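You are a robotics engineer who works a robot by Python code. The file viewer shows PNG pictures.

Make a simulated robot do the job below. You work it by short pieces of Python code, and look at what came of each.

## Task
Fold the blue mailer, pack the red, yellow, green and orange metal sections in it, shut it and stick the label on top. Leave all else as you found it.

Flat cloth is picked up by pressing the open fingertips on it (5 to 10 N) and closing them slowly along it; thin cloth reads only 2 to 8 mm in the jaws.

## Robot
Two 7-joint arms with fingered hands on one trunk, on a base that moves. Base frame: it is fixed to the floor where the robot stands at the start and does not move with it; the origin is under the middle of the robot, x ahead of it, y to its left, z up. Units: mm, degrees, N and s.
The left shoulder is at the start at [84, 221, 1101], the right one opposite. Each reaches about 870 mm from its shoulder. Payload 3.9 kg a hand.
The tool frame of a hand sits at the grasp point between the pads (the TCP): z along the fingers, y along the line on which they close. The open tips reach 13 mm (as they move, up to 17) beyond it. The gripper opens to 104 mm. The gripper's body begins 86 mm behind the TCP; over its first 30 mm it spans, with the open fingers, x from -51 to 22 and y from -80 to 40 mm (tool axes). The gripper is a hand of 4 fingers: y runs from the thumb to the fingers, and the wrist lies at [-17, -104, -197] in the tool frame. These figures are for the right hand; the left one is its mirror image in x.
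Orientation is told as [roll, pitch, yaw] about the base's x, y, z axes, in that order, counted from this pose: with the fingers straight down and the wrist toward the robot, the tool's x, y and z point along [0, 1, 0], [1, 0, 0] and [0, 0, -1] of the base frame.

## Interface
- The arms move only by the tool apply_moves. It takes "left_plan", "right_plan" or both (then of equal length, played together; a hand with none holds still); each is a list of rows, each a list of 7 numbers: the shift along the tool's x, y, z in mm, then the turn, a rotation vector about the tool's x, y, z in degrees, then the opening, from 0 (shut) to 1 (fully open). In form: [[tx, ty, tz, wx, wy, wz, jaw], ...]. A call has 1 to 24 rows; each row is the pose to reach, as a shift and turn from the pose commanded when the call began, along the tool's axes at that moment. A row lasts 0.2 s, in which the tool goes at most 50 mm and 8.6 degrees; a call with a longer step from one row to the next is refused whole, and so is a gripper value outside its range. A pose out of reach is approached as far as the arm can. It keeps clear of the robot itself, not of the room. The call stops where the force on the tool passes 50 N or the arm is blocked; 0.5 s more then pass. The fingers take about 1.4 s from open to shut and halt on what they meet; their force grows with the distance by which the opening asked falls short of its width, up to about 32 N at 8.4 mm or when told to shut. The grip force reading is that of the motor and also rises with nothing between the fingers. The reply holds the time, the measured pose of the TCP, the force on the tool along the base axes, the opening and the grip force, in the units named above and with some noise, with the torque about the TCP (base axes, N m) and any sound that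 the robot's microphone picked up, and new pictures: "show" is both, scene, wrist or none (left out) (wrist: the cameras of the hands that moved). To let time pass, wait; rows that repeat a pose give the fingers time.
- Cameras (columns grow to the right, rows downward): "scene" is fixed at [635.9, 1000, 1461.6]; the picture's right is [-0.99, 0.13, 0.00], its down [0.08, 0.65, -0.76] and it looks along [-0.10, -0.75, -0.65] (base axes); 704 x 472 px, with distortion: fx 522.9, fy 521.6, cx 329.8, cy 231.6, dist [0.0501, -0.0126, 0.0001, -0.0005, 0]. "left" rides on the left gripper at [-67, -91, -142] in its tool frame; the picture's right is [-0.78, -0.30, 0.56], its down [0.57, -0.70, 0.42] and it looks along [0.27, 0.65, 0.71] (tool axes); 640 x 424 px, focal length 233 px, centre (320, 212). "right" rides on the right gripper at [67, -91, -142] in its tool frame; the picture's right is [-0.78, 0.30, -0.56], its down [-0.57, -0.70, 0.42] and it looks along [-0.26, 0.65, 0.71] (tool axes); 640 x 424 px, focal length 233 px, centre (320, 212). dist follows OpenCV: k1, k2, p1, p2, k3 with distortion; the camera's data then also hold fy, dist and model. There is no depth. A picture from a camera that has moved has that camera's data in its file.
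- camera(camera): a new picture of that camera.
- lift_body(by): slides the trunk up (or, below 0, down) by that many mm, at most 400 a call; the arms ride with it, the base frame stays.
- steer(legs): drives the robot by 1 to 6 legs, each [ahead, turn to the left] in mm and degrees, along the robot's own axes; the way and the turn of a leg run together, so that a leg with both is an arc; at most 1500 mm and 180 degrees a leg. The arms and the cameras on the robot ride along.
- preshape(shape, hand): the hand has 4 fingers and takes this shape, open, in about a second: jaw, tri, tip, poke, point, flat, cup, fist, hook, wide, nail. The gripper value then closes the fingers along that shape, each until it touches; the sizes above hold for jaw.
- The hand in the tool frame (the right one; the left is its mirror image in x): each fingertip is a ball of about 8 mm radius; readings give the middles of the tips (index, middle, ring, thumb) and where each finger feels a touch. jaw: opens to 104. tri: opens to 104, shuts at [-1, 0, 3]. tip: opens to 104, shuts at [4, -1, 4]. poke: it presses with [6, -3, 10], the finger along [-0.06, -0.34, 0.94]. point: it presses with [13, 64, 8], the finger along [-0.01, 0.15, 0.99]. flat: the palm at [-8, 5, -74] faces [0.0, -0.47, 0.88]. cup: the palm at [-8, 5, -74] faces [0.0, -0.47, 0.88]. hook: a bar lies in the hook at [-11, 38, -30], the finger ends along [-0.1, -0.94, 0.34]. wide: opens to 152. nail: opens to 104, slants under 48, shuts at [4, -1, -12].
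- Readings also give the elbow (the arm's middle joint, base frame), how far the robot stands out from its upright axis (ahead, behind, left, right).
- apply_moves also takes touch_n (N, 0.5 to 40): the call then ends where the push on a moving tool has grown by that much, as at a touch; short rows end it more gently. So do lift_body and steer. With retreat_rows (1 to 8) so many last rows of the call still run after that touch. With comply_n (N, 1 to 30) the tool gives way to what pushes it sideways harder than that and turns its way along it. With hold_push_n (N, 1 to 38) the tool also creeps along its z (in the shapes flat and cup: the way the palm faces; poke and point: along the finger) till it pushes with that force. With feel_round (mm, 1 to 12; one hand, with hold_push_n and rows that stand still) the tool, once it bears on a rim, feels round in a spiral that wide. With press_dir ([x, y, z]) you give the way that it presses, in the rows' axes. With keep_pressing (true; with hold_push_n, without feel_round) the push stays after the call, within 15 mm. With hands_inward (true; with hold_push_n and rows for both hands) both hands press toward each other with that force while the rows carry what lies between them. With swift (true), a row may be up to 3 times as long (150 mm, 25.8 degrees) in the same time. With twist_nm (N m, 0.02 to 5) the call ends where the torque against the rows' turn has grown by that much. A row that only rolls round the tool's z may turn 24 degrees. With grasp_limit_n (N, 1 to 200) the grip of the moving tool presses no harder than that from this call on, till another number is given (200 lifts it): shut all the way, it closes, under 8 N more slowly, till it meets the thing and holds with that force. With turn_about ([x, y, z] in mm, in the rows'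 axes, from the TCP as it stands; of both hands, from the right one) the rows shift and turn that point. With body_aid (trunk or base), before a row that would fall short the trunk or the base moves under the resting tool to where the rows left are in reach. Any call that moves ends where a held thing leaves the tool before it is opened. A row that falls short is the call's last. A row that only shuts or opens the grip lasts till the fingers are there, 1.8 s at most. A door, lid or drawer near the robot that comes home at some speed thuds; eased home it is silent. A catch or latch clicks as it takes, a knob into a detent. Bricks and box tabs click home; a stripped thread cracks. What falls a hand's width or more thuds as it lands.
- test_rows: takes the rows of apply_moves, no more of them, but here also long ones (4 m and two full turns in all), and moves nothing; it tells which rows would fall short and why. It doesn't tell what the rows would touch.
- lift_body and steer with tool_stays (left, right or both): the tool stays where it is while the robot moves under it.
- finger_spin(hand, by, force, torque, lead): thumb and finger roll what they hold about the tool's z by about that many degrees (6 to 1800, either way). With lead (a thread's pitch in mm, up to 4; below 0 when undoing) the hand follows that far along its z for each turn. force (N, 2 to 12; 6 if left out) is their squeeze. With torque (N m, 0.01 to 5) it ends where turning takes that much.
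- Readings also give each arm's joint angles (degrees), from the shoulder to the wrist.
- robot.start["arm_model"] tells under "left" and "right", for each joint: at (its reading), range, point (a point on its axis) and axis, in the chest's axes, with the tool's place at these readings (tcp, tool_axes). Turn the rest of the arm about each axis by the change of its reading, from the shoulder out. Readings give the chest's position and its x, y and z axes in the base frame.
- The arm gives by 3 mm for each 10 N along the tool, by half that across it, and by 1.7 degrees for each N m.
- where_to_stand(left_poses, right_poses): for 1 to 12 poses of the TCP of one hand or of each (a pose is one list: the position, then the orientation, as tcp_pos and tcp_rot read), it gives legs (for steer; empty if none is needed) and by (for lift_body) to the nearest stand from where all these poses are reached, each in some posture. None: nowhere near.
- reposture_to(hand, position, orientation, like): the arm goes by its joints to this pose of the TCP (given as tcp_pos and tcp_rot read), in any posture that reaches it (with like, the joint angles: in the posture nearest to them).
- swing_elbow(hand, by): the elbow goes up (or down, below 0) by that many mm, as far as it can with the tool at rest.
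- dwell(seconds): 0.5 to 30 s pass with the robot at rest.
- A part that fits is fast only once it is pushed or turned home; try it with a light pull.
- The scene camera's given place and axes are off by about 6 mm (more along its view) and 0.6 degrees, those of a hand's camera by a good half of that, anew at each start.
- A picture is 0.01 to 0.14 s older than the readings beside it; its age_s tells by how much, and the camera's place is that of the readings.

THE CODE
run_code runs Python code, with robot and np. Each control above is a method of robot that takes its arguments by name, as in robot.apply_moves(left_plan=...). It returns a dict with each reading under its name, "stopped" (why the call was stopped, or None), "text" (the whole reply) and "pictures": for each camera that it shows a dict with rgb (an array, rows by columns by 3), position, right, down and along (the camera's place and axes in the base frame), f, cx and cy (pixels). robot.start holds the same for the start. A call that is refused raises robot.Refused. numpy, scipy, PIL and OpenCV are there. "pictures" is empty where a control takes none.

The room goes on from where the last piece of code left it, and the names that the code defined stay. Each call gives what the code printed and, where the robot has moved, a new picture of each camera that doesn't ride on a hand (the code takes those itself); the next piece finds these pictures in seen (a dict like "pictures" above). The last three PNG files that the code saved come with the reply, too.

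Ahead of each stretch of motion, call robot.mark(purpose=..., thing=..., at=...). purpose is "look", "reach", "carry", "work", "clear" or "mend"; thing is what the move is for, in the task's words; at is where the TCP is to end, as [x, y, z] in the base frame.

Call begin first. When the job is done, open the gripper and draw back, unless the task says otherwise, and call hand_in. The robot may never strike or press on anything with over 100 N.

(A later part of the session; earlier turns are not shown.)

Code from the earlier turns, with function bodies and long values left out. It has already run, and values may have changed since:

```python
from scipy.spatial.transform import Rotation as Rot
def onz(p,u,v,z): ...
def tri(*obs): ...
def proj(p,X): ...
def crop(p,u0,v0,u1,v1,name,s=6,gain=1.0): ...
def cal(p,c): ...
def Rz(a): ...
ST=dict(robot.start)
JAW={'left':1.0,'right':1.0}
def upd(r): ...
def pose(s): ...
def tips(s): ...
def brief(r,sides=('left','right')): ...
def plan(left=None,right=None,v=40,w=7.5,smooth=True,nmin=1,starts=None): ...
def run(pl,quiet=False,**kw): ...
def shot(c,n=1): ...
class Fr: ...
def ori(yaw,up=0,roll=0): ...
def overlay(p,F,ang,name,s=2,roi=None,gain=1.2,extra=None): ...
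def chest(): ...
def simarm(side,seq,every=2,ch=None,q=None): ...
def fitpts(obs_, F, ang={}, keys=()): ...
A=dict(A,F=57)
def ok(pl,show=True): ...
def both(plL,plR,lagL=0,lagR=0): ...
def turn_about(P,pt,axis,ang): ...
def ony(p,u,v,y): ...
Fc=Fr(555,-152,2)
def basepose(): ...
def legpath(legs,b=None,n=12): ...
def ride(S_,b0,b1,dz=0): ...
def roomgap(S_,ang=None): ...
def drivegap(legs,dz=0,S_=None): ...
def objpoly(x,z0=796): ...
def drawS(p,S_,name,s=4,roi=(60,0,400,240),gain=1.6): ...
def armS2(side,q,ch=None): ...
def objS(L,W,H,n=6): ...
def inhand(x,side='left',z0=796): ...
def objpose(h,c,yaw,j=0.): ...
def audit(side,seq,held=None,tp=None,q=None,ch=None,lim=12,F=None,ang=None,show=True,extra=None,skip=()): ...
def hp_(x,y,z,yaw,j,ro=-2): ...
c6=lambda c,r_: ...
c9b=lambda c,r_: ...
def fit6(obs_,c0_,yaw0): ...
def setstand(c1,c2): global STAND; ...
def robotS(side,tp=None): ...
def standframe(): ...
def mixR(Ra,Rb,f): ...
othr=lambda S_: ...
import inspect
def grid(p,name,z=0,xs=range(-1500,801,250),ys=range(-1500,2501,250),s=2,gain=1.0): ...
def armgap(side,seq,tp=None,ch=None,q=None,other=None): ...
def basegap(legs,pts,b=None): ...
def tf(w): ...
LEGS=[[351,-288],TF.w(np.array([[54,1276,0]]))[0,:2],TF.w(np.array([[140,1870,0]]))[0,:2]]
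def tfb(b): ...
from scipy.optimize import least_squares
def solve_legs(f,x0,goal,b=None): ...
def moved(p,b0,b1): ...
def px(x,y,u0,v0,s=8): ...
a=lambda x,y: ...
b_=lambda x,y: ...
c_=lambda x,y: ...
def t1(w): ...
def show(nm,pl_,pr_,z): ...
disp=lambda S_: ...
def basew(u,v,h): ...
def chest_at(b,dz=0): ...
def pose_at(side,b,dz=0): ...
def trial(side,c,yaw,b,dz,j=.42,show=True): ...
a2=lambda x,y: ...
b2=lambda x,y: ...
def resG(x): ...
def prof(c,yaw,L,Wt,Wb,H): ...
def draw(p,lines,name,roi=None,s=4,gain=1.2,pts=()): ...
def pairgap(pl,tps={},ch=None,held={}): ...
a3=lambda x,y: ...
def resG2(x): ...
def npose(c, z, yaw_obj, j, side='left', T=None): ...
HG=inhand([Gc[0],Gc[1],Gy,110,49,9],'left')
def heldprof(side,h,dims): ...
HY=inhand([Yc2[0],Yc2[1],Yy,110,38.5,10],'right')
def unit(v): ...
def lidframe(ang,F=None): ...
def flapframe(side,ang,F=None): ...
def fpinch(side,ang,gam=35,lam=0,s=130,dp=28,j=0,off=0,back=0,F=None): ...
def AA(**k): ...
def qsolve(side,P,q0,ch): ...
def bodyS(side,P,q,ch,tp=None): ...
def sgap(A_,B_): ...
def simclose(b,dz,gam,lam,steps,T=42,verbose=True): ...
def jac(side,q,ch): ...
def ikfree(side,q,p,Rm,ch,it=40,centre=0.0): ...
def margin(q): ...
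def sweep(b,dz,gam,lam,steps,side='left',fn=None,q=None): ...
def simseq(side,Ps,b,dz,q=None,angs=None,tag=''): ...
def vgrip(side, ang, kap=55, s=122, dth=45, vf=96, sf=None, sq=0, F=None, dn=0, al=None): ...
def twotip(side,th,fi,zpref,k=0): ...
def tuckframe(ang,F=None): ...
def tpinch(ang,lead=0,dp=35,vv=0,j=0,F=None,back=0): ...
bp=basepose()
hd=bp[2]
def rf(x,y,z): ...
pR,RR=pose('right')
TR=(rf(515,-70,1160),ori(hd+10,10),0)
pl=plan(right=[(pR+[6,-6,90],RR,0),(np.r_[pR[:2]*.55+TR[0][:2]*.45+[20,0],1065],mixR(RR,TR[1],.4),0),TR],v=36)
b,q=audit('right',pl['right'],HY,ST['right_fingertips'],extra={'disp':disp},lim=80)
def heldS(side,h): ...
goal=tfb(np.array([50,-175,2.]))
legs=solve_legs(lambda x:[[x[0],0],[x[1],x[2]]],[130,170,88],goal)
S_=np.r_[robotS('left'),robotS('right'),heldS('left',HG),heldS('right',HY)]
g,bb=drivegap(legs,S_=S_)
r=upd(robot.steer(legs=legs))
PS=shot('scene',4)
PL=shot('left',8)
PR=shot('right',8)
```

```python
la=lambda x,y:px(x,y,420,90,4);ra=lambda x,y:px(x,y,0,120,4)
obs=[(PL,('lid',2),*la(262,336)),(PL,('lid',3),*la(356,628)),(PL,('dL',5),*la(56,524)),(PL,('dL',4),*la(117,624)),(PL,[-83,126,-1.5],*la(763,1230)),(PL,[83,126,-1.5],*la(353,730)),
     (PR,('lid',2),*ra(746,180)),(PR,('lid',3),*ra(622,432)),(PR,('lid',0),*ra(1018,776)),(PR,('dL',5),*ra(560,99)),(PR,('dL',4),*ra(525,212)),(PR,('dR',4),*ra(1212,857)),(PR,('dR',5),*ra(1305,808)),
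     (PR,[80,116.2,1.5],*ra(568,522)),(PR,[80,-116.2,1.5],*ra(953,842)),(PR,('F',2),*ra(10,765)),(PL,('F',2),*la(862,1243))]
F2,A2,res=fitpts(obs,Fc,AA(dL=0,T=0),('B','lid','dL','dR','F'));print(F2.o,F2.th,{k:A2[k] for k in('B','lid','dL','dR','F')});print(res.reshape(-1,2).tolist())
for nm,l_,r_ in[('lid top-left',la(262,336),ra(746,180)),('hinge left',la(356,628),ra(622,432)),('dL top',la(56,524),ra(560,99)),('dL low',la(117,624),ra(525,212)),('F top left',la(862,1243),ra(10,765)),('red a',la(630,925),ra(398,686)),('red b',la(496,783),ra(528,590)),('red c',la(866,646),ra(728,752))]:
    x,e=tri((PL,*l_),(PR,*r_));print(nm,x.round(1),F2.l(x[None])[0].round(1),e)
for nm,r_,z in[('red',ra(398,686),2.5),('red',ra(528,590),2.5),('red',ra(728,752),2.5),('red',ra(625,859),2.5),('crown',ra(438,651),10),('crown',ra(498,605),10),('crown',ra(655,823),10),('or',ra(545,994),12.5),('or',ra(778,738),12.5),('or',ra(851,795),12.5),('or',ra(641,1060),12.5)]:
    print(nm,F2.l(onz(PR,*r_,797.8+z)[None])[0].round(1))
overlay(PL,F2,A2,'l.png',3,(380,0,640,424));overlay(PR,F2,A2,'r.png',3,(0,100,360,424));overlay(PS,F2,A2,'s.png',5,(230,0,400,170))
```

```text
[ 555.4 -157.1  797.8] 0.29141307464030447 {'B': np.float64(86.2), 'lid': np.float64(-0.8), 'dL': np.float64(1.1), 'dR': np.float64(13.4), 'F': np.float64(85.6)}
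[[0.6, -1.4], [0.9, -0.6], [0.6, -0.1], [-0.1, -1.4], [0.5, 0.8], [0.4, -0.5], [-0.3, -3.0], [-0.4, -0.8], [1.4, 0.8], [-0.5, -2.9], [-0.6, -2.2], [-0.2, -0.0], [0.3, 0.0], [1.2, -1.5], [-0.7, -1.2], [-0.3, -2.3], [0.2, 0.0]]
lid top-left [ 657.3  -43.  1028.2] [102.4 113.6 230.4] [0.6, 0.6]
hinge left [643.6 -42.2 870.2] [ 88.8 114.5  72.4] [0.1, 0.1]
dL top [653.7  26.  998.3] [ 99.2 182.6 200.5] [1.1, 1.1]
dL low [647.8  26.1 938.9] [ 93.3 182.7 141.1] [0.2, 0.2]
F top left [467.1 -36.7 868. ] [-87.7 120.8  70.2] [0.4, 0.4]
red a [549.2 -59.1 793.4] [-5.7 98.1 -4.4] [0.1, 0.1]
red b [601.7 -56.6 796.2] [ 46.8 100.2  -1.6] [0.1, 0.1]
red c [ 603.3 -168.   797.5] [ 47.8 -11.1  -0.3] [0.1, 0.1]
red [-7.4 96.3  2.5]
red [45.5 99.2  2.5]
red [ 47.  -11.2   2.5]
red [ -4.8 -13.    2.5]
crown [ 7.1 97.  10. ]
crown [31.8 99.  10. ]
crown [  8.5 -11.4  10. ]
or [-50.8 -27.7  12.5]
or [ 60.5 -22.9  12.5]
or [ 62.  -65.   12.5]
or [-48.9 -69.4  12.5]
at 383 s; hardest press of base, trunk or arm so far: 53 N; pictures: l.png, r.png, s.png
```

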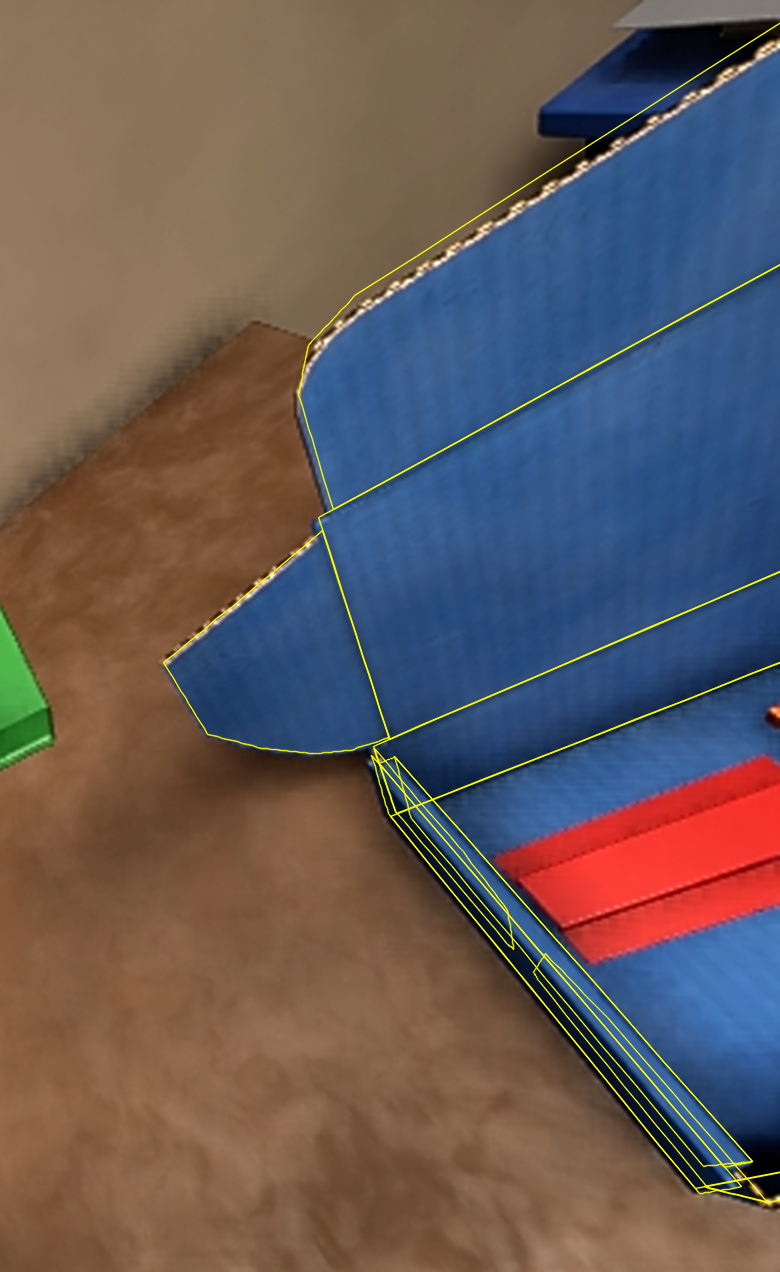

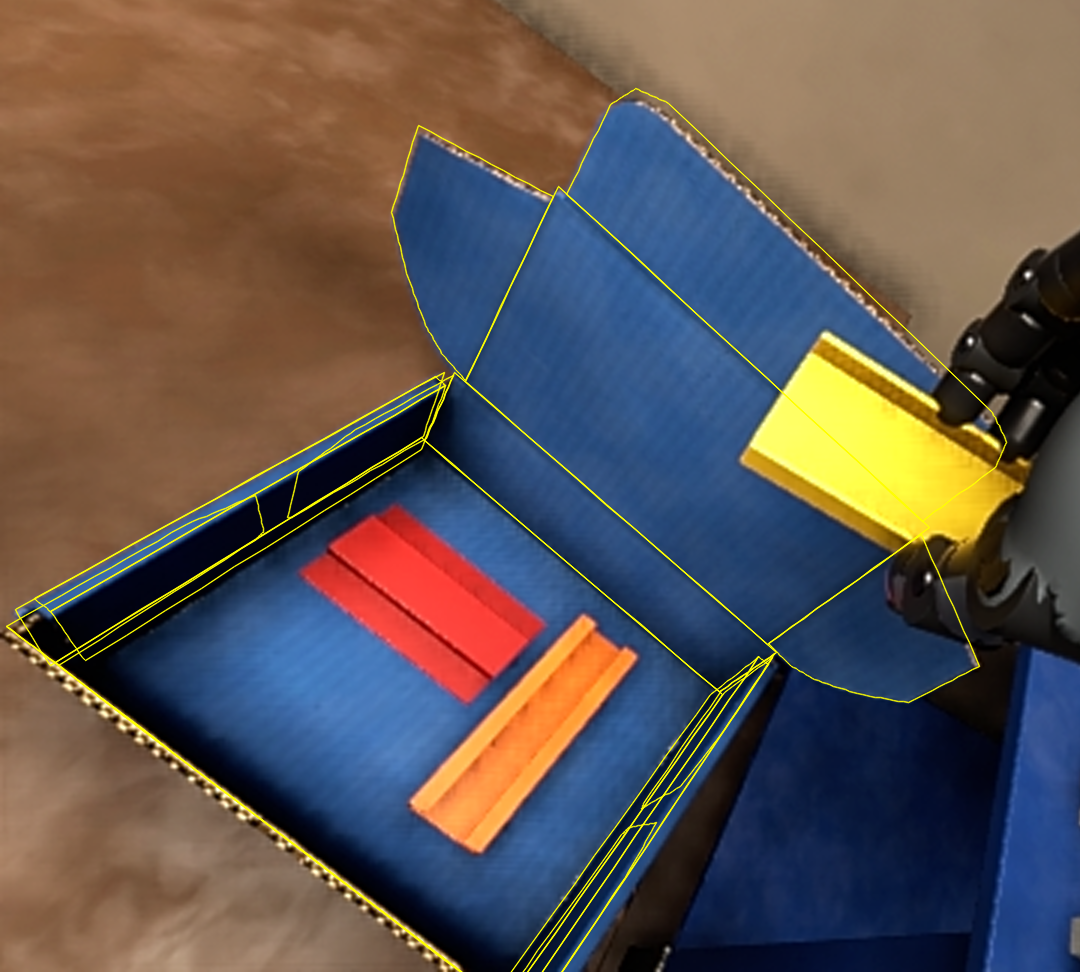

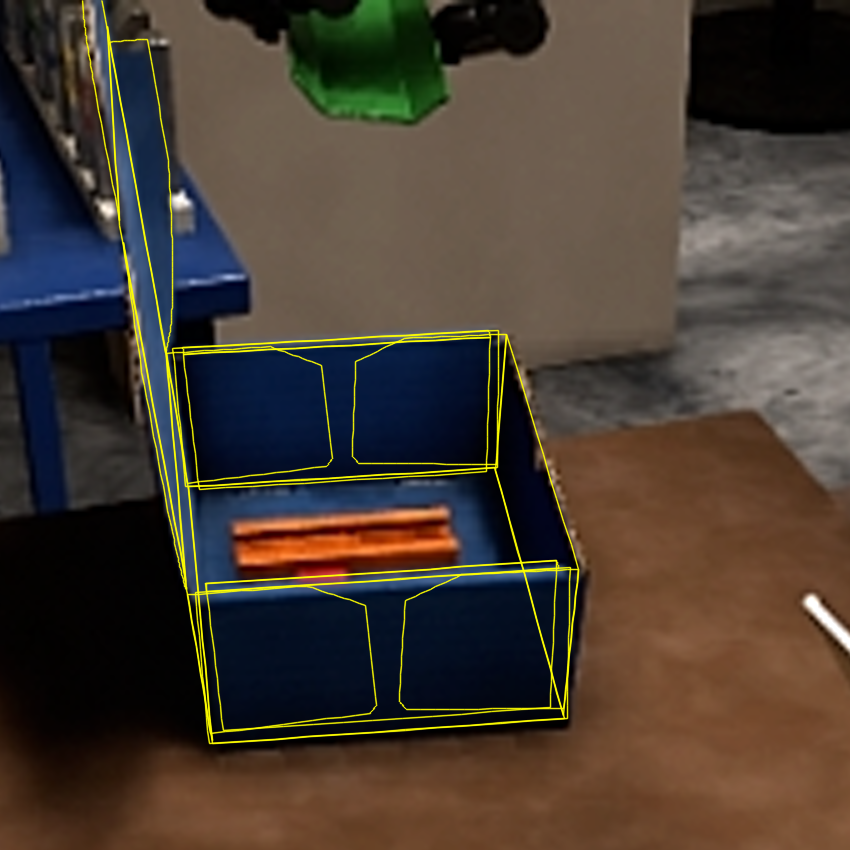

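```python
Fc=Fr(555.5,-155.3,0.9);A=AA(B=86.2,lid=-1,dL=1,dR=13.4,F=85.6,T=0,oR=90)
# in-hand poses from the pictures
def fitheld(side,h,obs_,dims):
    p,Rm=pose(side);L,Wt,Wb,H=dims
    def res(x):
        Q=h['R']@Rot.from_rotvec(np.radians(x[3:])).as_matrix();o=[]
        for pic,uv,e,s,t in obs_:
            X=(Q@[e*L/2,s*(Wt if t else Wb)/2,H if t==1 else 0]+h['c']+x[:3])@Rm.T+p;o+=list(proj(pic,X)[0]-uv)
        return np.r_[o,x[:3]*.35,x[3:]*.35]
    f=least_squares(res,np.zeros(6));print(f.x.round(1),f.fun[:-6].round(1));return f.x
fitheld('right',HY,[(PR,ra(1100,359),-1,1,1),(PR,ra(996,520),-1,-1,1),(PR,ra(986,536),-1,-1,0)],(110,38.5,38.5,10))
def place_pose(h,u,v,z,yaw,tilt=0,j=0):
    c=Fc.w(np.array([[u,v,z]]))[0];P=objpose(h,c,Fc.th+yaw,j)
    return turn_about(P,c,Fc.R[:,1],tilt)
YP=place_pose(HY,-31,43,1.5+1.4,-90,4)
print(YP[0].round(1),(YP[1][:,1]).round(2),Fc.l(np.array(ST['right_fingertips'])@YP[1].T+YP[0]).round(1))
Yh=(YP[0]+[0,0,22],YP[1],0);Yu=(YP[0]+[6,0,120],YP[1],0);pR,RR=pose('right')
pl=plan(right=[(np.r_[Yu[0][:2]*.7+pR[:2]*.3,1040],mixR(RR,YP[1],.6),0),Yu,Yh],v=36)
b,q=audit('right',pl['right']+[YP],HY,ST['right_fingertips'],lim=40);g=armgap('right',pl['right'],ST['right_fingertips'],other=np.r_[robotS('left'),heldS('left',HG)]);print(g,ok(pl))
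```

```text
[-2.4  0.  -0.7  2.1  0.3 -0.7] [-0.3  0.1  0.6 -0.5 -0.6  0.3]
[ 529.3 -107.3  811.3] [ 1.   0.  -0.1] [[ -5.6  58.2   9.3]
 [ -5.9  37.7   8.8]
 [ -4.9  17.8   9. ]
 [-55.   48.7  11.9]]
{'base': (1, 'middle', 13), 'F': (10, 'thumb', 13), 'oL': (26, 'obj', 12), 'iL': (19, 'obj', 12), 'stand': (332, 'cam', 13), 'table': (3, 'ring', 13)} e 0 q [ 42.  21. -95.  79.   5. -58. 108.] elb [ 341. -438. 1169.]
[168, 159, 140, 120, 108, 105, 111, 125, 127, 142, 164, 183, 189] True
at 383 s; hardest press of base, trunk or arm so far: 53 N; pictures: scene
```

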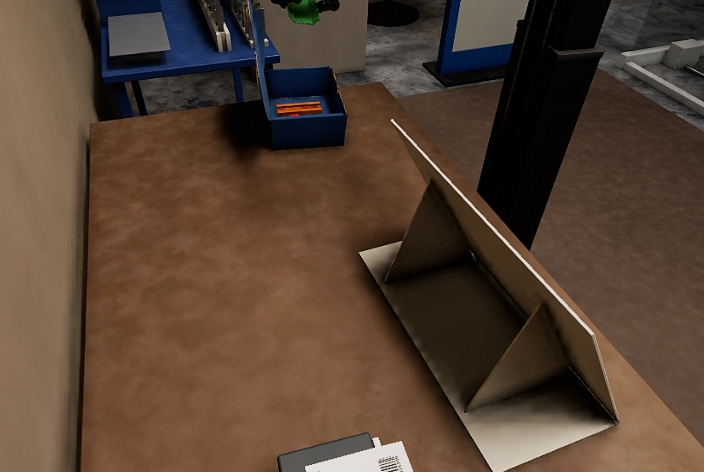

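```python
YP=place_pose(HY,-33,42,1.5+1.6,-90,2.5)
Yh=(YP[0]+[1,0,20],YP[1],0);Yu=(YP[0]+[10,0,120],YP[1],0)
pl=plan(right=[(np.r_[Yu[0][:2]*.7+pR[:2]*.3,1040],mixR(RR,YP[1],.6),0),Yu,Yh],v=36)
b,q=audit('right',pl['right']+[YP],HY,ST['right_fingertips'],lim=40);assert ok(pl) and b['F'][0]>=4
robot.mark(purpose='carry',thing='yellow metal section',at=YP[0].round().tolist())
r=run(pl);assert not r['stopped'];print((pose('right')[0]-Yh[0]).round(1))
PR=shot('right',6);PS=shot('scene',4);PL=shot('left',4)
tgt=[np.array([[-33-19,42+55,11.5],[-33+19,42+55,11.5],[-33+19,42-55,11.5],[-33-19,42-55,11.5]])]
overlay(PR,Fc,A,'r.png',3,(60,60,460,424),extra=[Fc.w(t) for t in tgt]);overlay(PS,Fc,A,'s.png',5,(230,0,400,170))
```

```text
{'base': (2, 'ring', 13), 'F': (6, 'thumb', 13), 'oL': (27, 'obj', 13), 'iL': (20, 'obj', 13), 'stand': (332, 'cam', 13), 'table': (3, 'middle', 13)} e 0 q [ 42.  21. -95.  79.   3. -58. 109.] elb [ 339. -440. 1168.]
t 386.4 stopped: None
  right [526.1, -108.8, 833.7] [5.1, 1.4, 0.8] F [0.1, 0.0, -0.4] M [0.04, 0.0, 0.01] w 29.2 gf 11.8 elb [341.1, -447.4, 1176.4] q [42.6, 22.9, -94.1, 83.9, 3.5, -60.8, 108.2]
  * left_touch : [[-9.4, 23.9, -12.8], None, None, [-0.4, -24.6, -13.7]]
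  * right_touch : [[9.2, 16.5, 3.7], [-11.2, 15.0, 2.6], [-30.8, 15.4, -0.2], [-0.3, -23.2, 3.0]]
  * right joints allow a turn about the tool's z of : [80.0, -140.0]
  * hardest press of base, trunk or arm so far : 53 N
  * stops so far : 1
[-1.9 -0.5  2. ]
at 386 s; hardest press of base, trunk or arm so far: 53 N; pictures: scene, r.png, s.png
```

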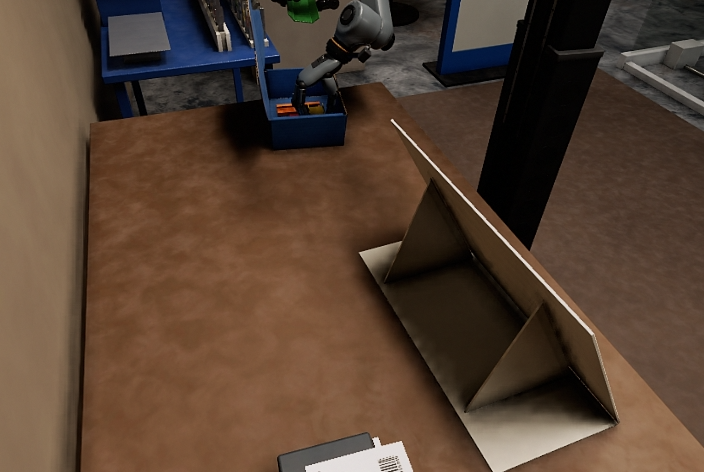

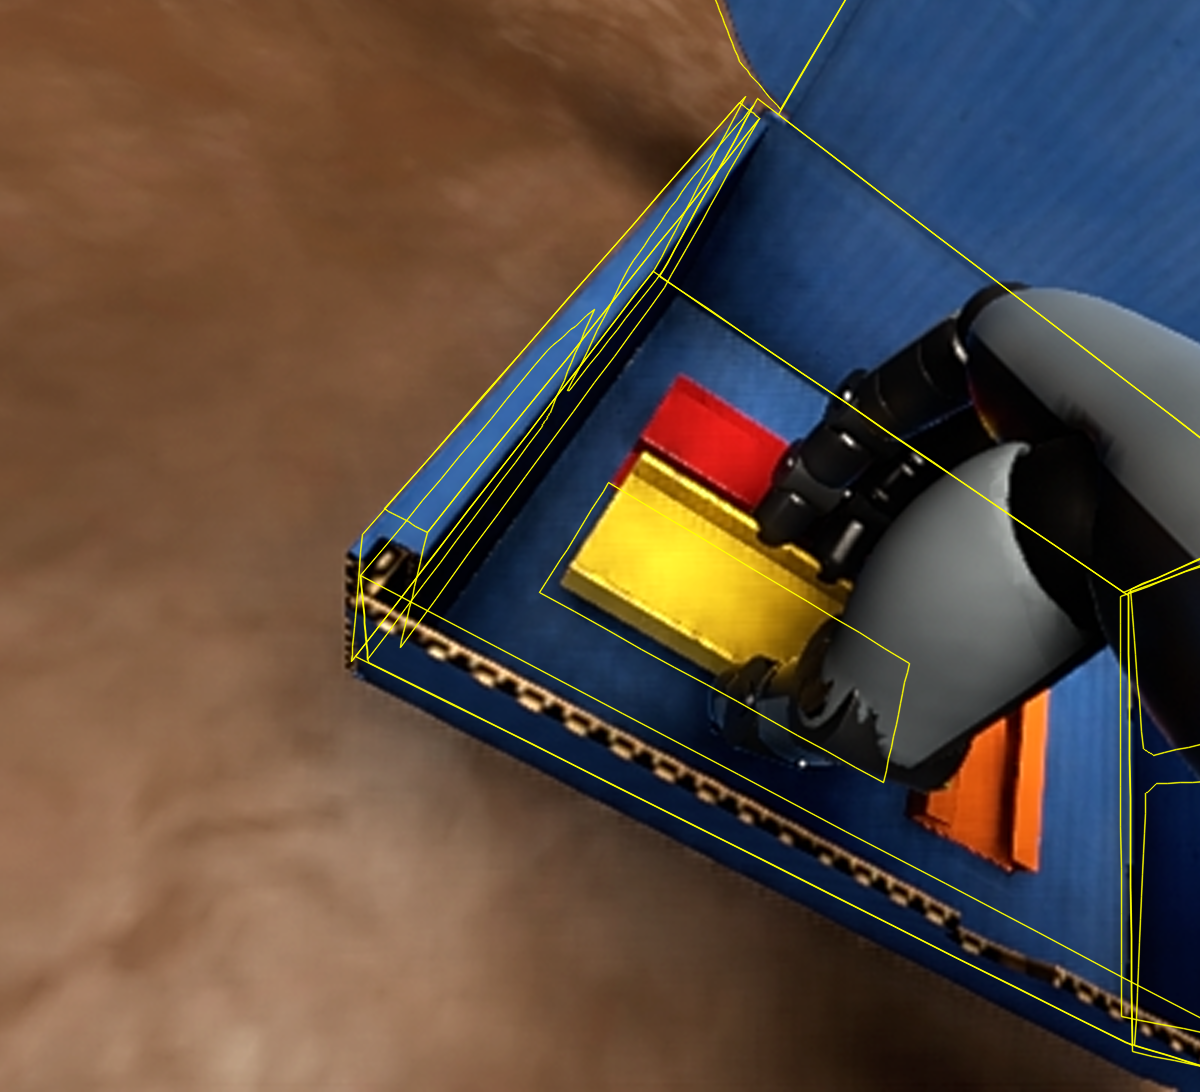

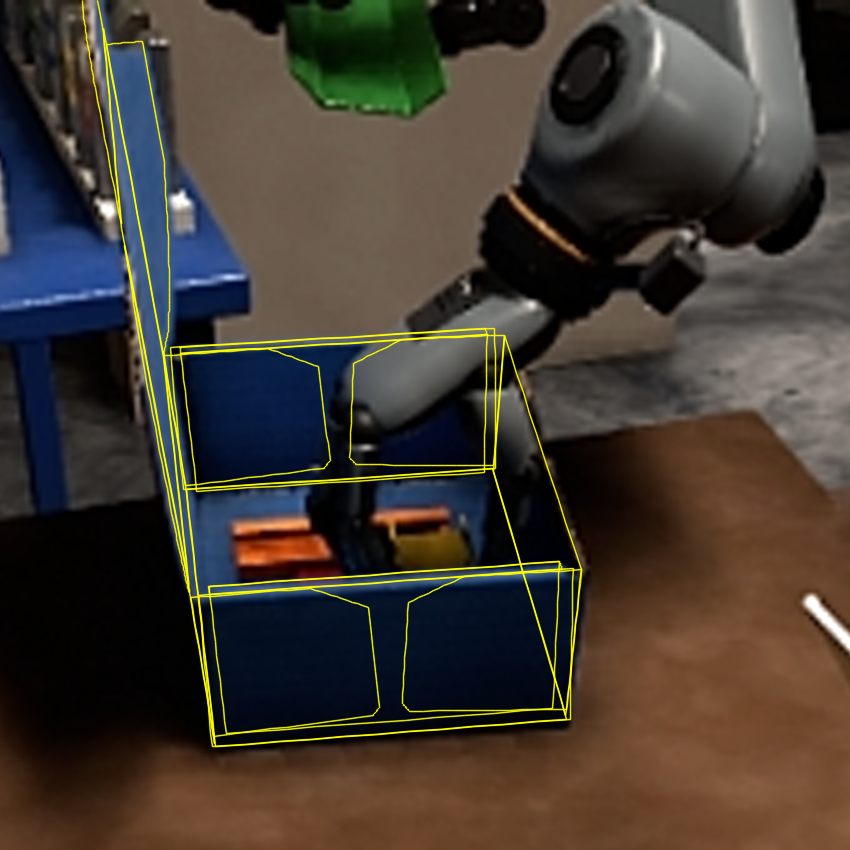

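```python
p,Rm=pose('right');dn=Rm.T@[0,0,-1]
r=upd(robot.apply_moves(right_plan=[[*(dn*k),0,0,0,0] for k in(8,15,19.5,22.5)],touch_n=2.5));brief(r,['right'])
print(Fc.l(tips('right')).round(1));PR=shot('right',4);overlay(PR,Fc,A,'r.png',3,(60,60,460,424),extra=[Fc.w(t) for t in tgt])
```

```text
t 387.7 stopped: None
  right [526.8, -107.4, 811.9] [5.0, 1.3, 0.9] F [-0.3, 0.0, 1.2] M [-0.05, -0.04, 0.0] w 29.1 gf 12.4 elb [335.7, -438.6, 1165.9] q [41.1, 20.5, -94.7, 78.6, 1.9, -58.0, 109.0]
  * left_touch : [[-9.2, 24.4, -12.4], None, None, [-0.4, -26.0, -13.8]]
  * right_touch : [[9.4, 16.2, 3.5], [-11.6, 14.7, 3.3], [-30.5, 15.2, 0.2], [0.4, -21.7, 2.9]]
  * right joints allow a turn about the tool's z of : [70.0, -120.0]
  * hardest press of base, trunk or arm so far : 53 N
  * stops so far : 1
[[ -7.9  58.1  10.4]
 [ -8.2  37.6   9.9]
 [ -7.3  17.7  10.1]
 [-55.8  48.9  12.2]]
at 388 s; hardest press of base, trunk or arm so far: 53 N; pictures: scene, r.png
```

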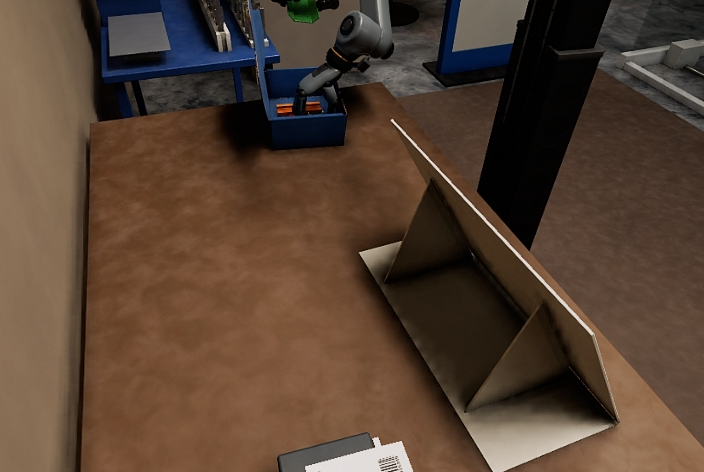

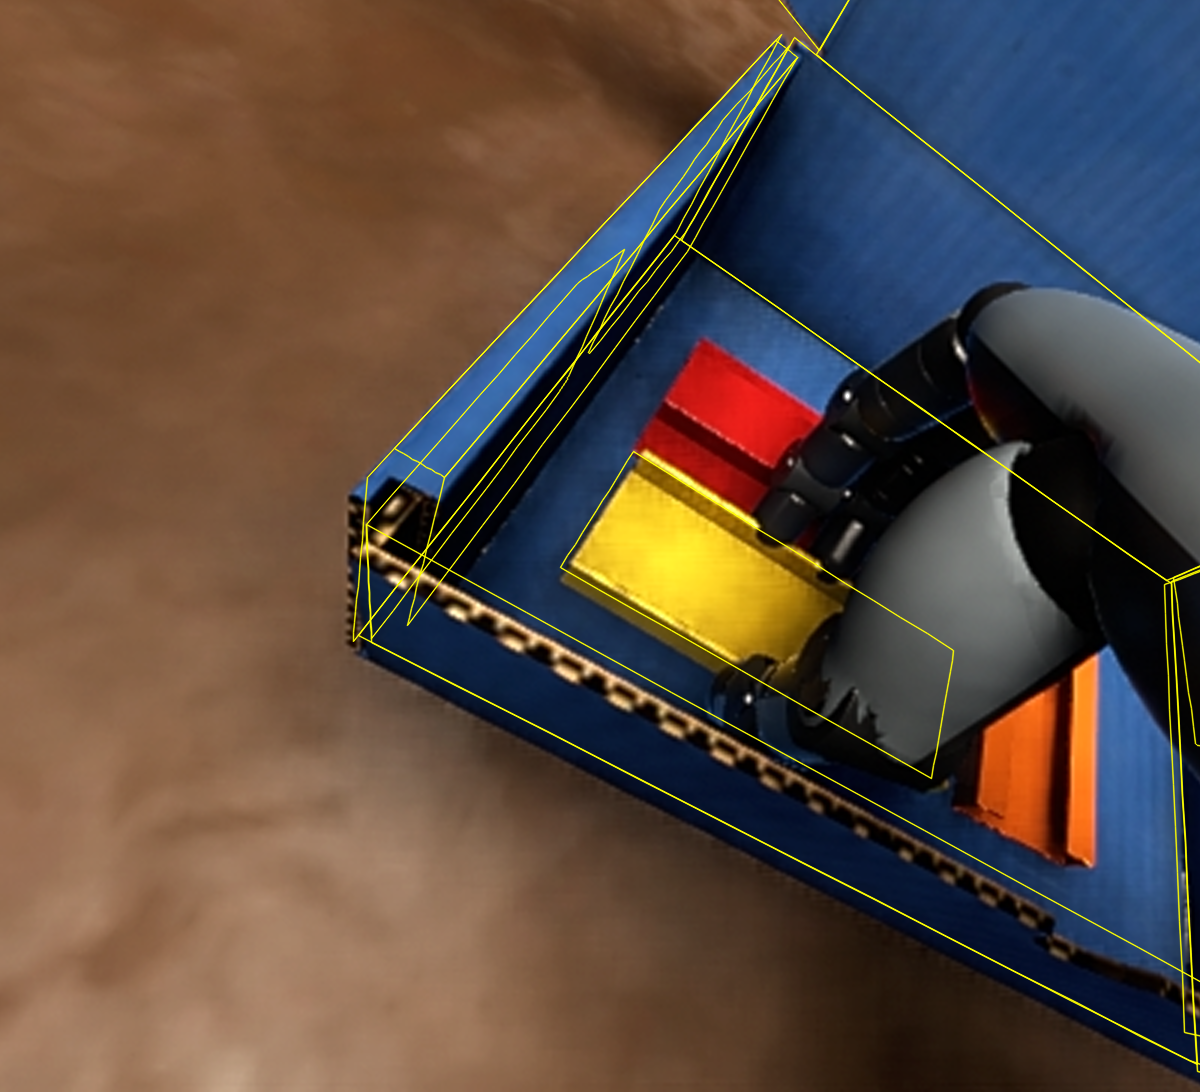

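```python
PL=shot('left',6)
x=fitheld('left',HG,[(PL,(737/2-.25,370/2-.25),1,1,1),(PL,(796/2-.25,495/2-.25),1,-1,1)],(110,49.4,27.2,9.4))
GP=place_pose(HG,3,-47,13.0,-90,0)
print(GP[0].round(1),GP[1][:,1].round(2),Fc.l(np.array(ST['left_fingertips'])@GP[1].T+GP[0]).round(1))
pR,RR=pose('right');pL,RL=pose('left')
TP0=tpinch(A,8,45,-5,0.3);TPb=tpinch(A,8,45,-5,0.3,back=75)
plR=plan(right=[(pR+[3,0,45],RR,.28),(pR+[22,-12,170],mixR(RR,TPb[1],.3),.28),(np.r_[TPb[0][:2]+[-72,0],1120],mixR(RR,TPb[1],.8),.3),TPb],starts={'right':(pR,RR,.28)},v=40)
Gh=(GP[0]+[0,0,22],GP[1],0);Gu=(GP[0]+[-5,8,105],GP[1],0)
plL=plan(left=[(np.array([548,20,1020.]),mixR(RL,GP[1],.5),0),(np.array([548,-120,945.]),mixR(RL,GP[1],.9),0),Gu,Gh],v=38)
pl=both(plL,plR,lagL=8);print(len(plR['right']),len(plL['left']),len(pl['left']),ok(pl))
print(pairgap(pl,{'left':ST['left_fingertips']},held={'left':HG}))
audit('left',pl['left']+[GP],HG,ST['left_fingertips'],lim=40);audit('right',pl['right'],lim=40);
```

```text
[ 2.2  1.4 -0.8 -0.8 -1.2 -0.7] [-0.1  0.   0.2 -0. ]
[ 559.6 -198.   804.8] [ 1.   0.1 -0. ] [[ 32.8 -50.1  19. ]
 [ -1.1 -32.5  61.4]
 [ -4.7 -13.9  68.7]
 [-26.8 -46.1  21. ]]
13 16 24 True
[205, 197, 182, 155, 135, 122, 104, 87, 79, 72, 76, 95, 111, 110, 100, 92, 85, 78, 79, 85, 106, 123, 135, 142]
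{'base': (11, 'index', 24), 'F': (36, 'thumb', 24), 'B': (14, 'index', 24), 'lid': (16, 'index', 22), 'dL': (39, 'index', 15), 'oR': (22, 'obj', 23), 'iR': (15, 'obj', 23), 'stand': (180, 'elbow', 17), 'table': (13, 'index', 24)} e 0 q [ 32.  13. -80.  69.  -4. -61.  95.] elb [ 281.   77. 1134.]
{'base': (0, 'middle', 0), 'F': (6, 'thumb', 0), 'T': (29, 'middle', 10), 'stand': (331, 'cam', 0), 'table': (2, 'middle', 0)} e 0 q [ 66.  42. -69. 109.  36. -83.  82.] elb [ 410. -502. 1317.]
at 388 s; hardest press of base, trunk or arm so far: 53 N; pictures: scene
```

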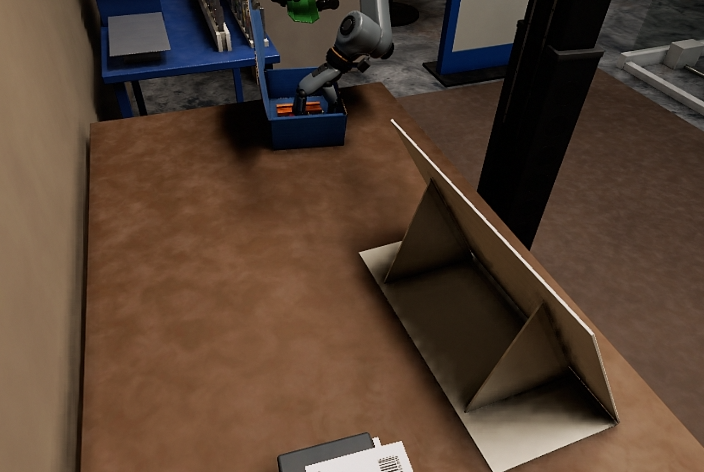

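```python
GP=place_pose(HG,-2,-46,13.0,-90,0);Gh=(GP[0]+[0,0,20],GP[1],0);Gu=(GP[0]+[-5,8,110],GP[1],0)
plL=plan(left=[(np.array([545,20,1020.]),mixR(RL,GP[1],.5),0),(np.array([542,-120,950.]),mixR(RL,GP[1],.9),0),Gu,Gh],v=38)
pl=both(plL,plR,lagL=8);g=pairgap(pl,{'left':ST['left_fingertips']},held={'left':HG});assert ok(pl) and min(g)>45
robot.mark(purpose='clear',thing='yellow metal section',at=TPb[0].round().tolist())
r=upd(robot.apply_moves(right_plan=[[0,0,0,0,0,0,.28]]));JAW['right']=.28;print(r['stopped'],r['right_grip_width'],r.get('right_touch'),r['right_ft_force'])
assert not r['stopped'] and r['right_grip_width']>37
robot.mark(purpose='carry',thing='green metal section',at=GP[0].round().tolist())
r=run(pl);print((pose('left')[0]-Gh[0]).round(1))
PR=shot('right',6);PS=shot('scene',4);PL=shot('left',6)
tgt=[np.array([[-2-24.7,-46+55,22.4],[-2+24.7,-46+55,22.4],[-2+24.7,-46-55,22.4],[-2-24.7,-46-55,22.4]])]
overlay(PL,Fc,A,'l.png',2,None,extra=[Fc.w(t) for t in tgt]);overlay(PR,Fc,A,'r.png',2);overlay(PS,Fc,A,'s.png',5,(230,0,400,170))
```

```text
None 44.8 [None, [-15.8, 31.5, 10.5], None, None] [-1.0, 0.0, -0.2]
t 394.3 stopped: None
  left [556.8, -196.2, 825.5] [0.2, 0.3, 6.9] F [-0.8, 0.2, -0.4] M [0.04, 0.03, 0.01] w 44.1 gf 5.3 elb [281.3, 87.9, 1134.1] q [32.1, 14.5, -78.7, 73.4, -3.8, -64.5, 93.4]
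  right [657.4, -159.6, 1153.6] [0.2, -3.0, 0.8] F [-1.4, 0.9, 0.4] M [0.03, -0.02, 0.03] w 45.3 gf 0.0 elb [410.3, -501.2, 1313.7] q [65.9, 41.8, -69.5, 108.5, 35.9, -82.0, 82.7]
  * left_touch : [[-8.8, 24.3, -13.5], None, None, [-0.7, -25.0, -13.2]]
  * left joints allow a turn about the tool's z of : [120.0, -50.0]
  * right joints allow a turn about the tool's z of : [110.0, -170.0]
  * hardest press of base, trunk or arm so far : 53 N
  * stops so far : 1
[2.2 0.9 0.7]
at 394 s; hardest press of base, trunk or arm so far: 53 N; pictures: scene, l.png, r.png, s.png
```

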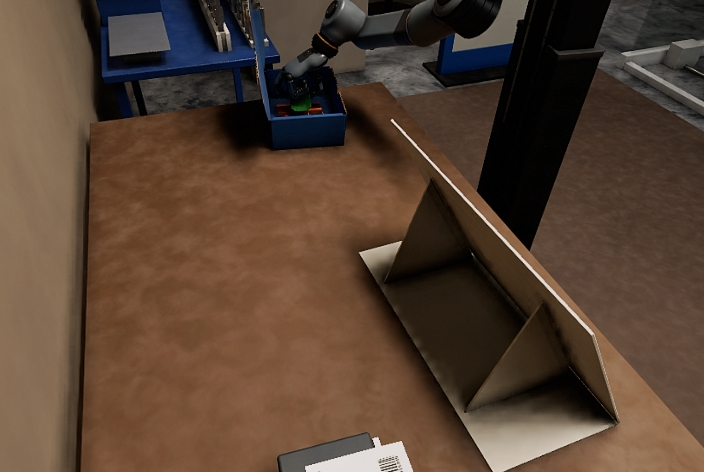

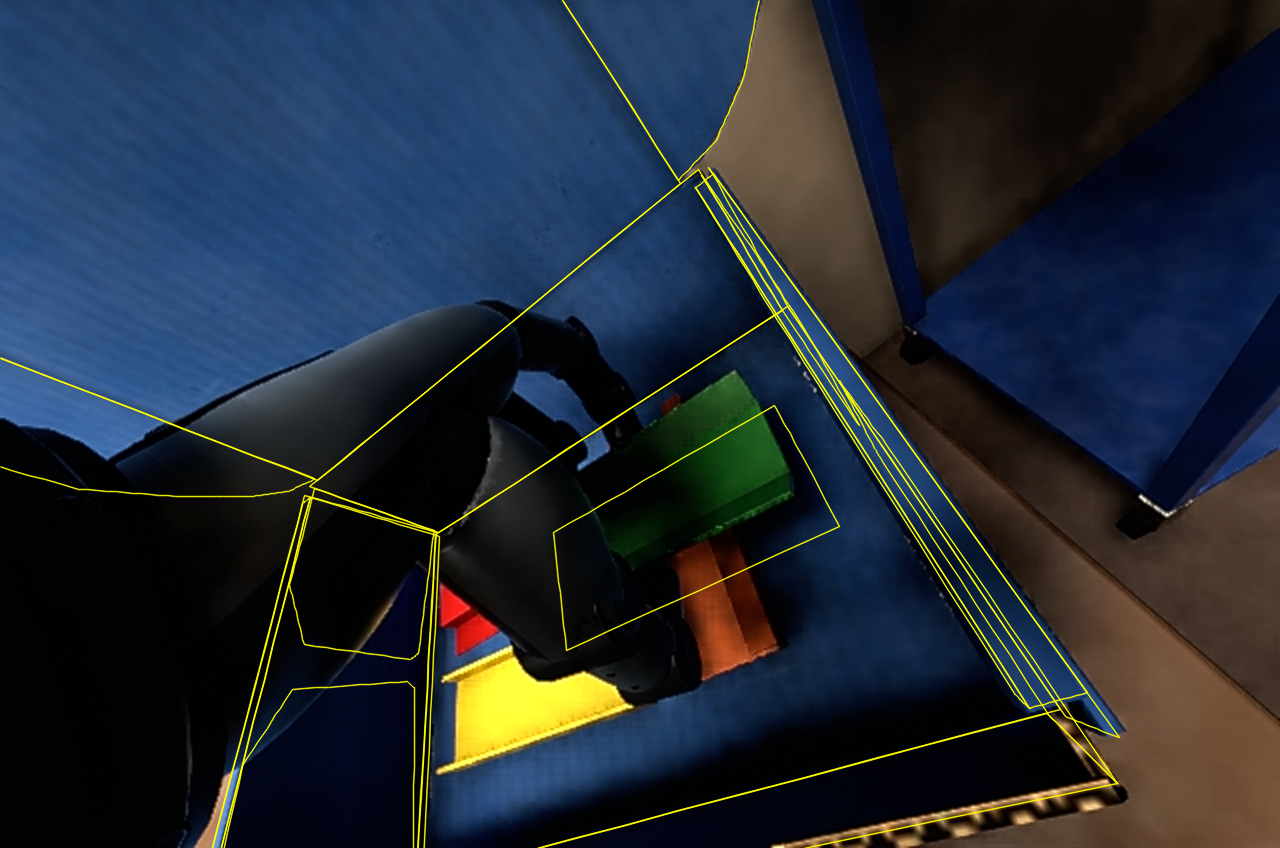

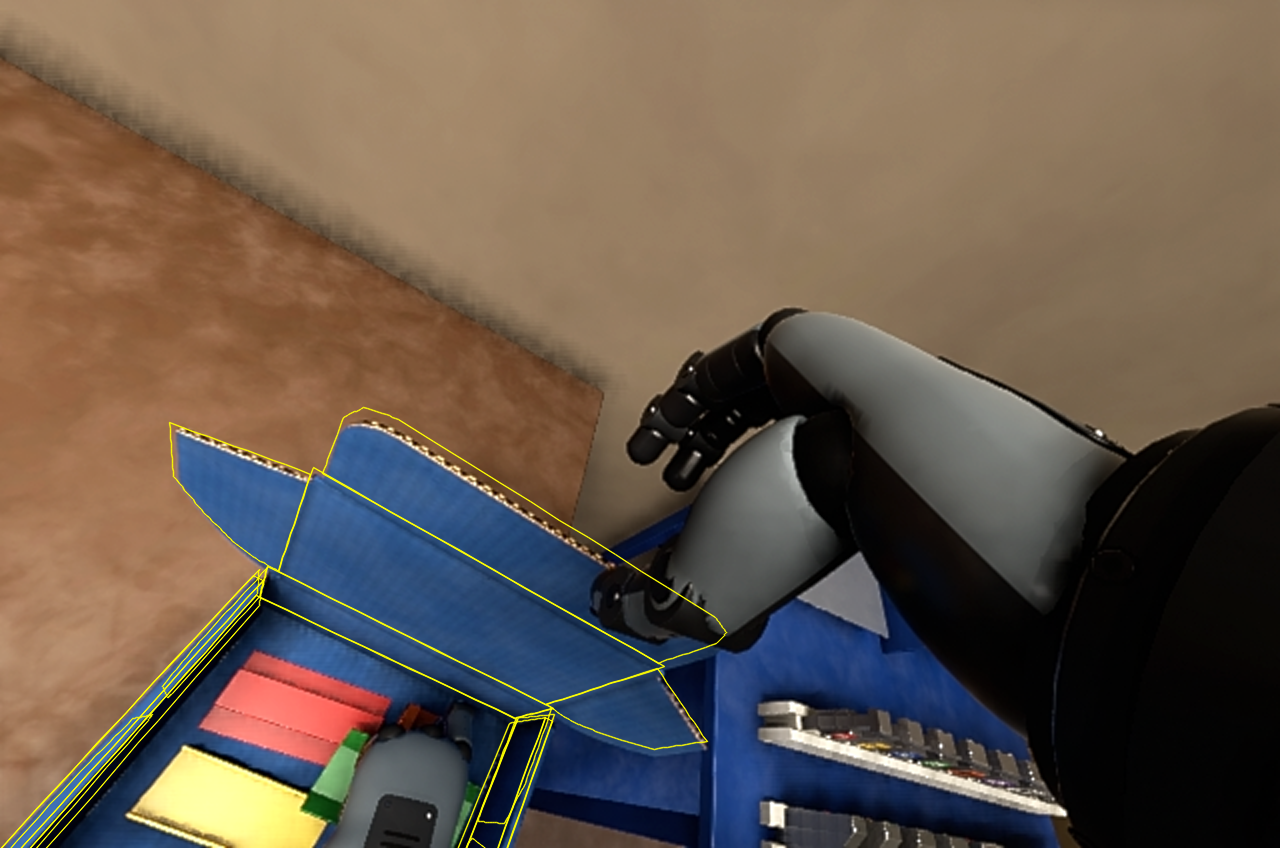

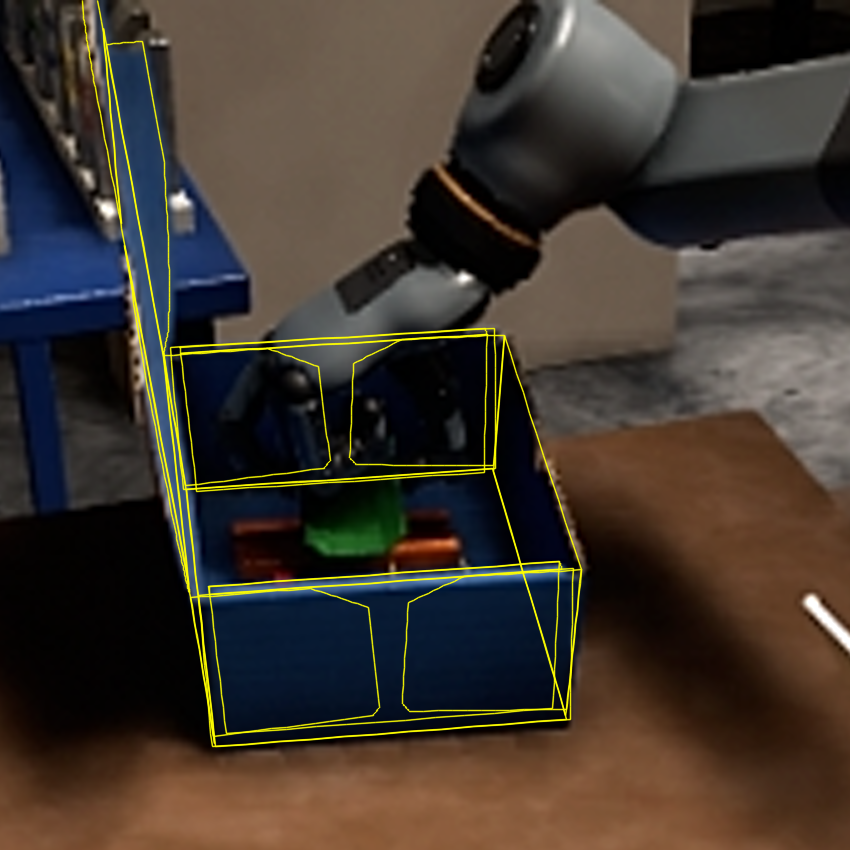

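```python
p,Rm=pose('left');dn=Rm.T@[0,0,-1];sh=Rm.T@[-2,-2,0]
r=upd(robot.apply_moves(left_plan=[[*(dn*k+sh*min(1,k/15)),0,0,0,0] for k in(8,15,19,22.5)],touch_n=2.0));brief(r,['left'])
print(Fc.l(tips('left')).round(1),ST['left_fingertips']);PL=shot('left',4);overlay(PL,Fc,A,'l.png',3,(200,100,560,424),gain=2.2,extra=[Fc.w(t) for t in tgt])
```

```text
t 396.2 stopped: stopped in row 4 (left hand): the force on the tool changed by as much as was asked; the commanded pose now lies on the row's line, as far along as the tool got
  left [554.1, -201.3, 806.2] [0.2, 0.3, 6.9] F [-0.5, -0.4, -0.2] M [-0.01, -0.01, 0.06] w 44.1 gf 4.3 elb [275.5, 75.2, 1132.4] q [31.4, 12.1, -79.6, 68.4, -5.3, -61.8, 95.0]
  * left_touch : [[-9.2, 23.4, -12.7], None, None, [-0.8, -24.5, -12.7]]
  * left joints allow a turn about the tool's z of : [120.0, -40.0]
  * hardest press of base, trunk or arm so far : 53 N
  * stops so far : 1
  * stopped in row 4 (left hand) : the force on the tool changed by as much as was asked; the commanded pose now lies on the row's line, as far along as the tool got
[[ 27.3 -53.3  20.4]
 [ -6.7 -36.   62.9]
 [-10.4 -17.4  70.2]
 [-32.4 -49.4  22.4]] [[-10.3, 28.4, -12.2], [10.6, -3.8, -54.4], [29.5, -5.6, -61.7], [-0.2, -30.5, -13.8]]
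at 396 s; hardest press of base, trunk or arm so far: 53 N; pictures: scene, l.png
```

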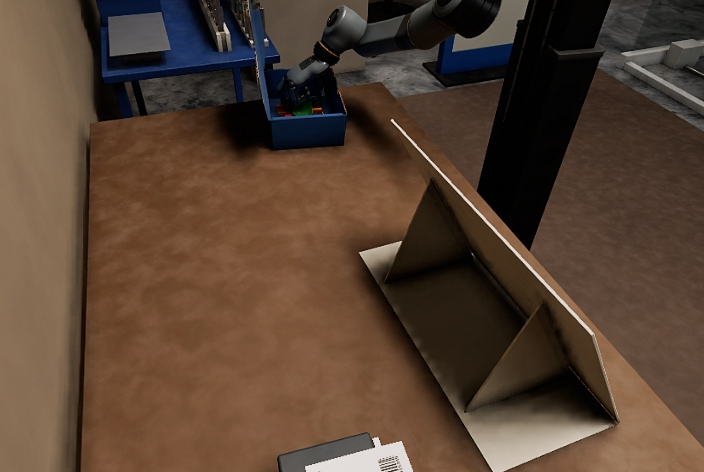

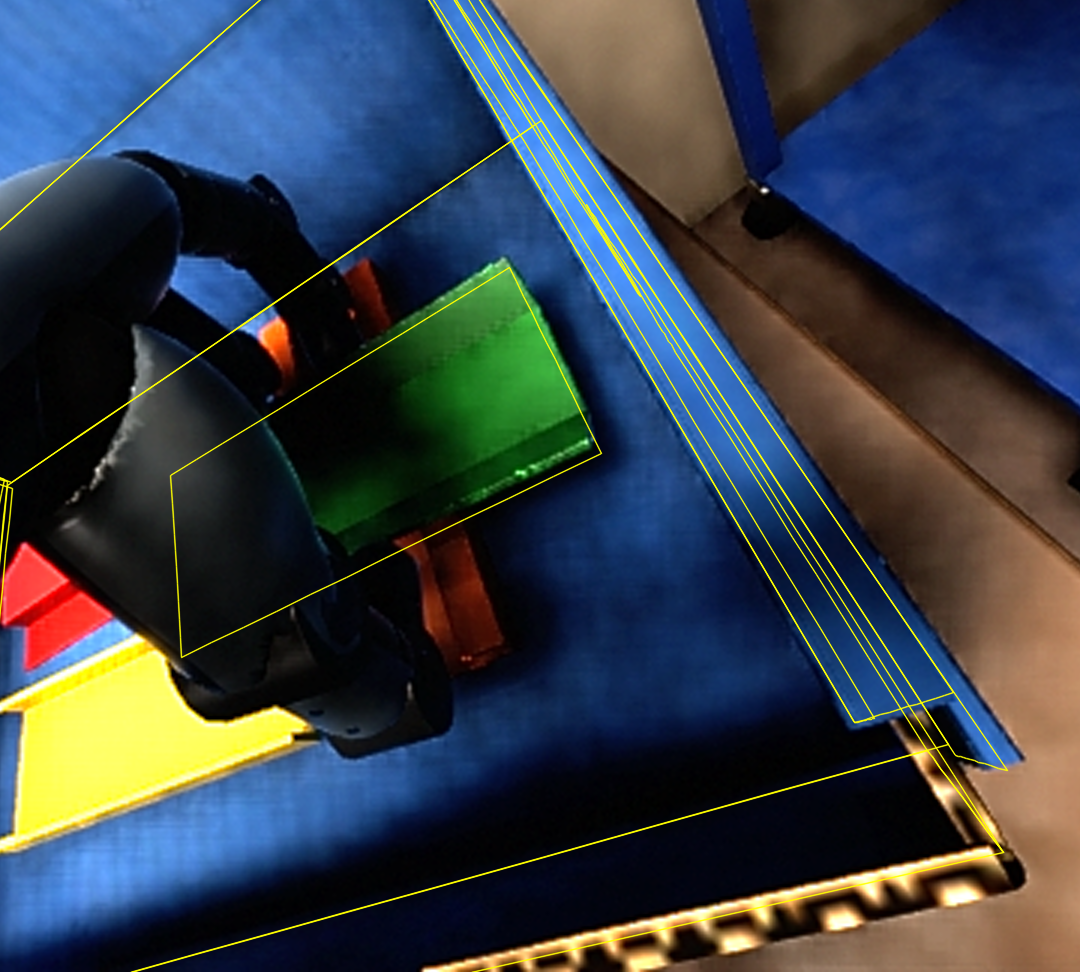

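```python
Fc=Fr(554.3,-155.3,0.9)
pL,RL=pose('left')
FLb=fpinch('left',A,35,0,j=.52,back=85)
plL=plan(left=[(pL+[0,0,40],RL,.52),(pL+[-8,15,115],RL,.52),(np.array([545,-70,1000.]),mixR(RL,FLb[1],.45),.52),(np.array([575,40,1065.]),mixR(RL,FLb[1],.85),.52),FLb],starts={'left':(pL+[0,0,2],RL,.52)},v=42)
TP0=tpinch(A,8,42,-5,0.2)
plR=plan(right=[TP0],v=20)
pl=both(plL,plR,lagR=len(plL['left'])-len(plR['right']));print(len(plL['left']),len(plR['right']),ok(pl))
print(pairgap(pl,{'left':ST['left_fingertips']}))
audit('left',pl['left'],None,ST['left_fingertips'],lim=40);audit('right',pl['right'],lim=40);
print('wide open at standby:');audit('left',[(FLb[0],FLb[1],1.0)],lim=60,q=qsolve('left',FLb,np.array(ST['left_joint angles']),chest())[0]);simarm('left',pl['left'],every=3);
```

```text
15 6 True
[161, 152, 136, 121, 86, 67, 72, 86, 97, 98, 98, 108, 102, 104, 108]
{'base': (14, 'index', 0), 'F': (32, 'thumb', 0), 'B': (18, 'index', 0), 'lid': (21, 'index', 2), 'stand': (180, 'fore', 14), 'table': (16, 'index', 0)} e 0 q [ 31.  67. -43. 107.  69. -39.  53.] elb [ 237.  300. 1281.]
{'lid': (37, 'thumb', 14), 'T': (15, 'thumb', 14), 'stand': (421, 'cam', 14)} e 0 q [ 61.  39. -75. 104.  28. -76.  86.] elb [ 402. -497. 1286.]
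wide open at standby:
{'stand': (189, 'fore', 0)} e 0 q [ 38.  72. -53. 108.  71. -33.  57.] elb [ 245.  307. 1313.]
0 [ 554. -201.  808.] q [ 31.  12. -79.  70.  -5. -63.  95.] e 0 elb [ 277.   76. 1131.] wr [ 449. -198. 1005.]
3 [ 550. -196.  889.] q [ 32.  19. -75.  89.  -2. -75.  89.] e 0 elb [ 283.  110. 1141.] wr [ 445. -192. 1087.]
6 [ 545. -123.  972.] q [ 26.  39. -63. 114.   7. -72.  83.] e 0 elb [ 251.  206. 1167.] wr [ 442.  -85. 1167.]
9 [ 550.  -20. 1027.] q [ 17.  62. -47. 126.  27. -54.  77.] e 0 elb [ 194.  295. 1236.] wr [ 450.   57. 1211.]
12 [ 611.   40. 1074.] q [ 24.  72. -41. 117.  61. -38.  60.] e 0 elb [ 205.  315. 1291.] wr [ 515.  156. 1238.]
14 [ 653.   39. 1077.] q [ 31.  67. -43. 107.  69. -39.  53.] e 0 elb [ 237.  300. 1281.] wr [ 558.  162. 1237.]
at 396 s; hardest press of base, trunk or arm so far: 53 N; pictures: scene
```

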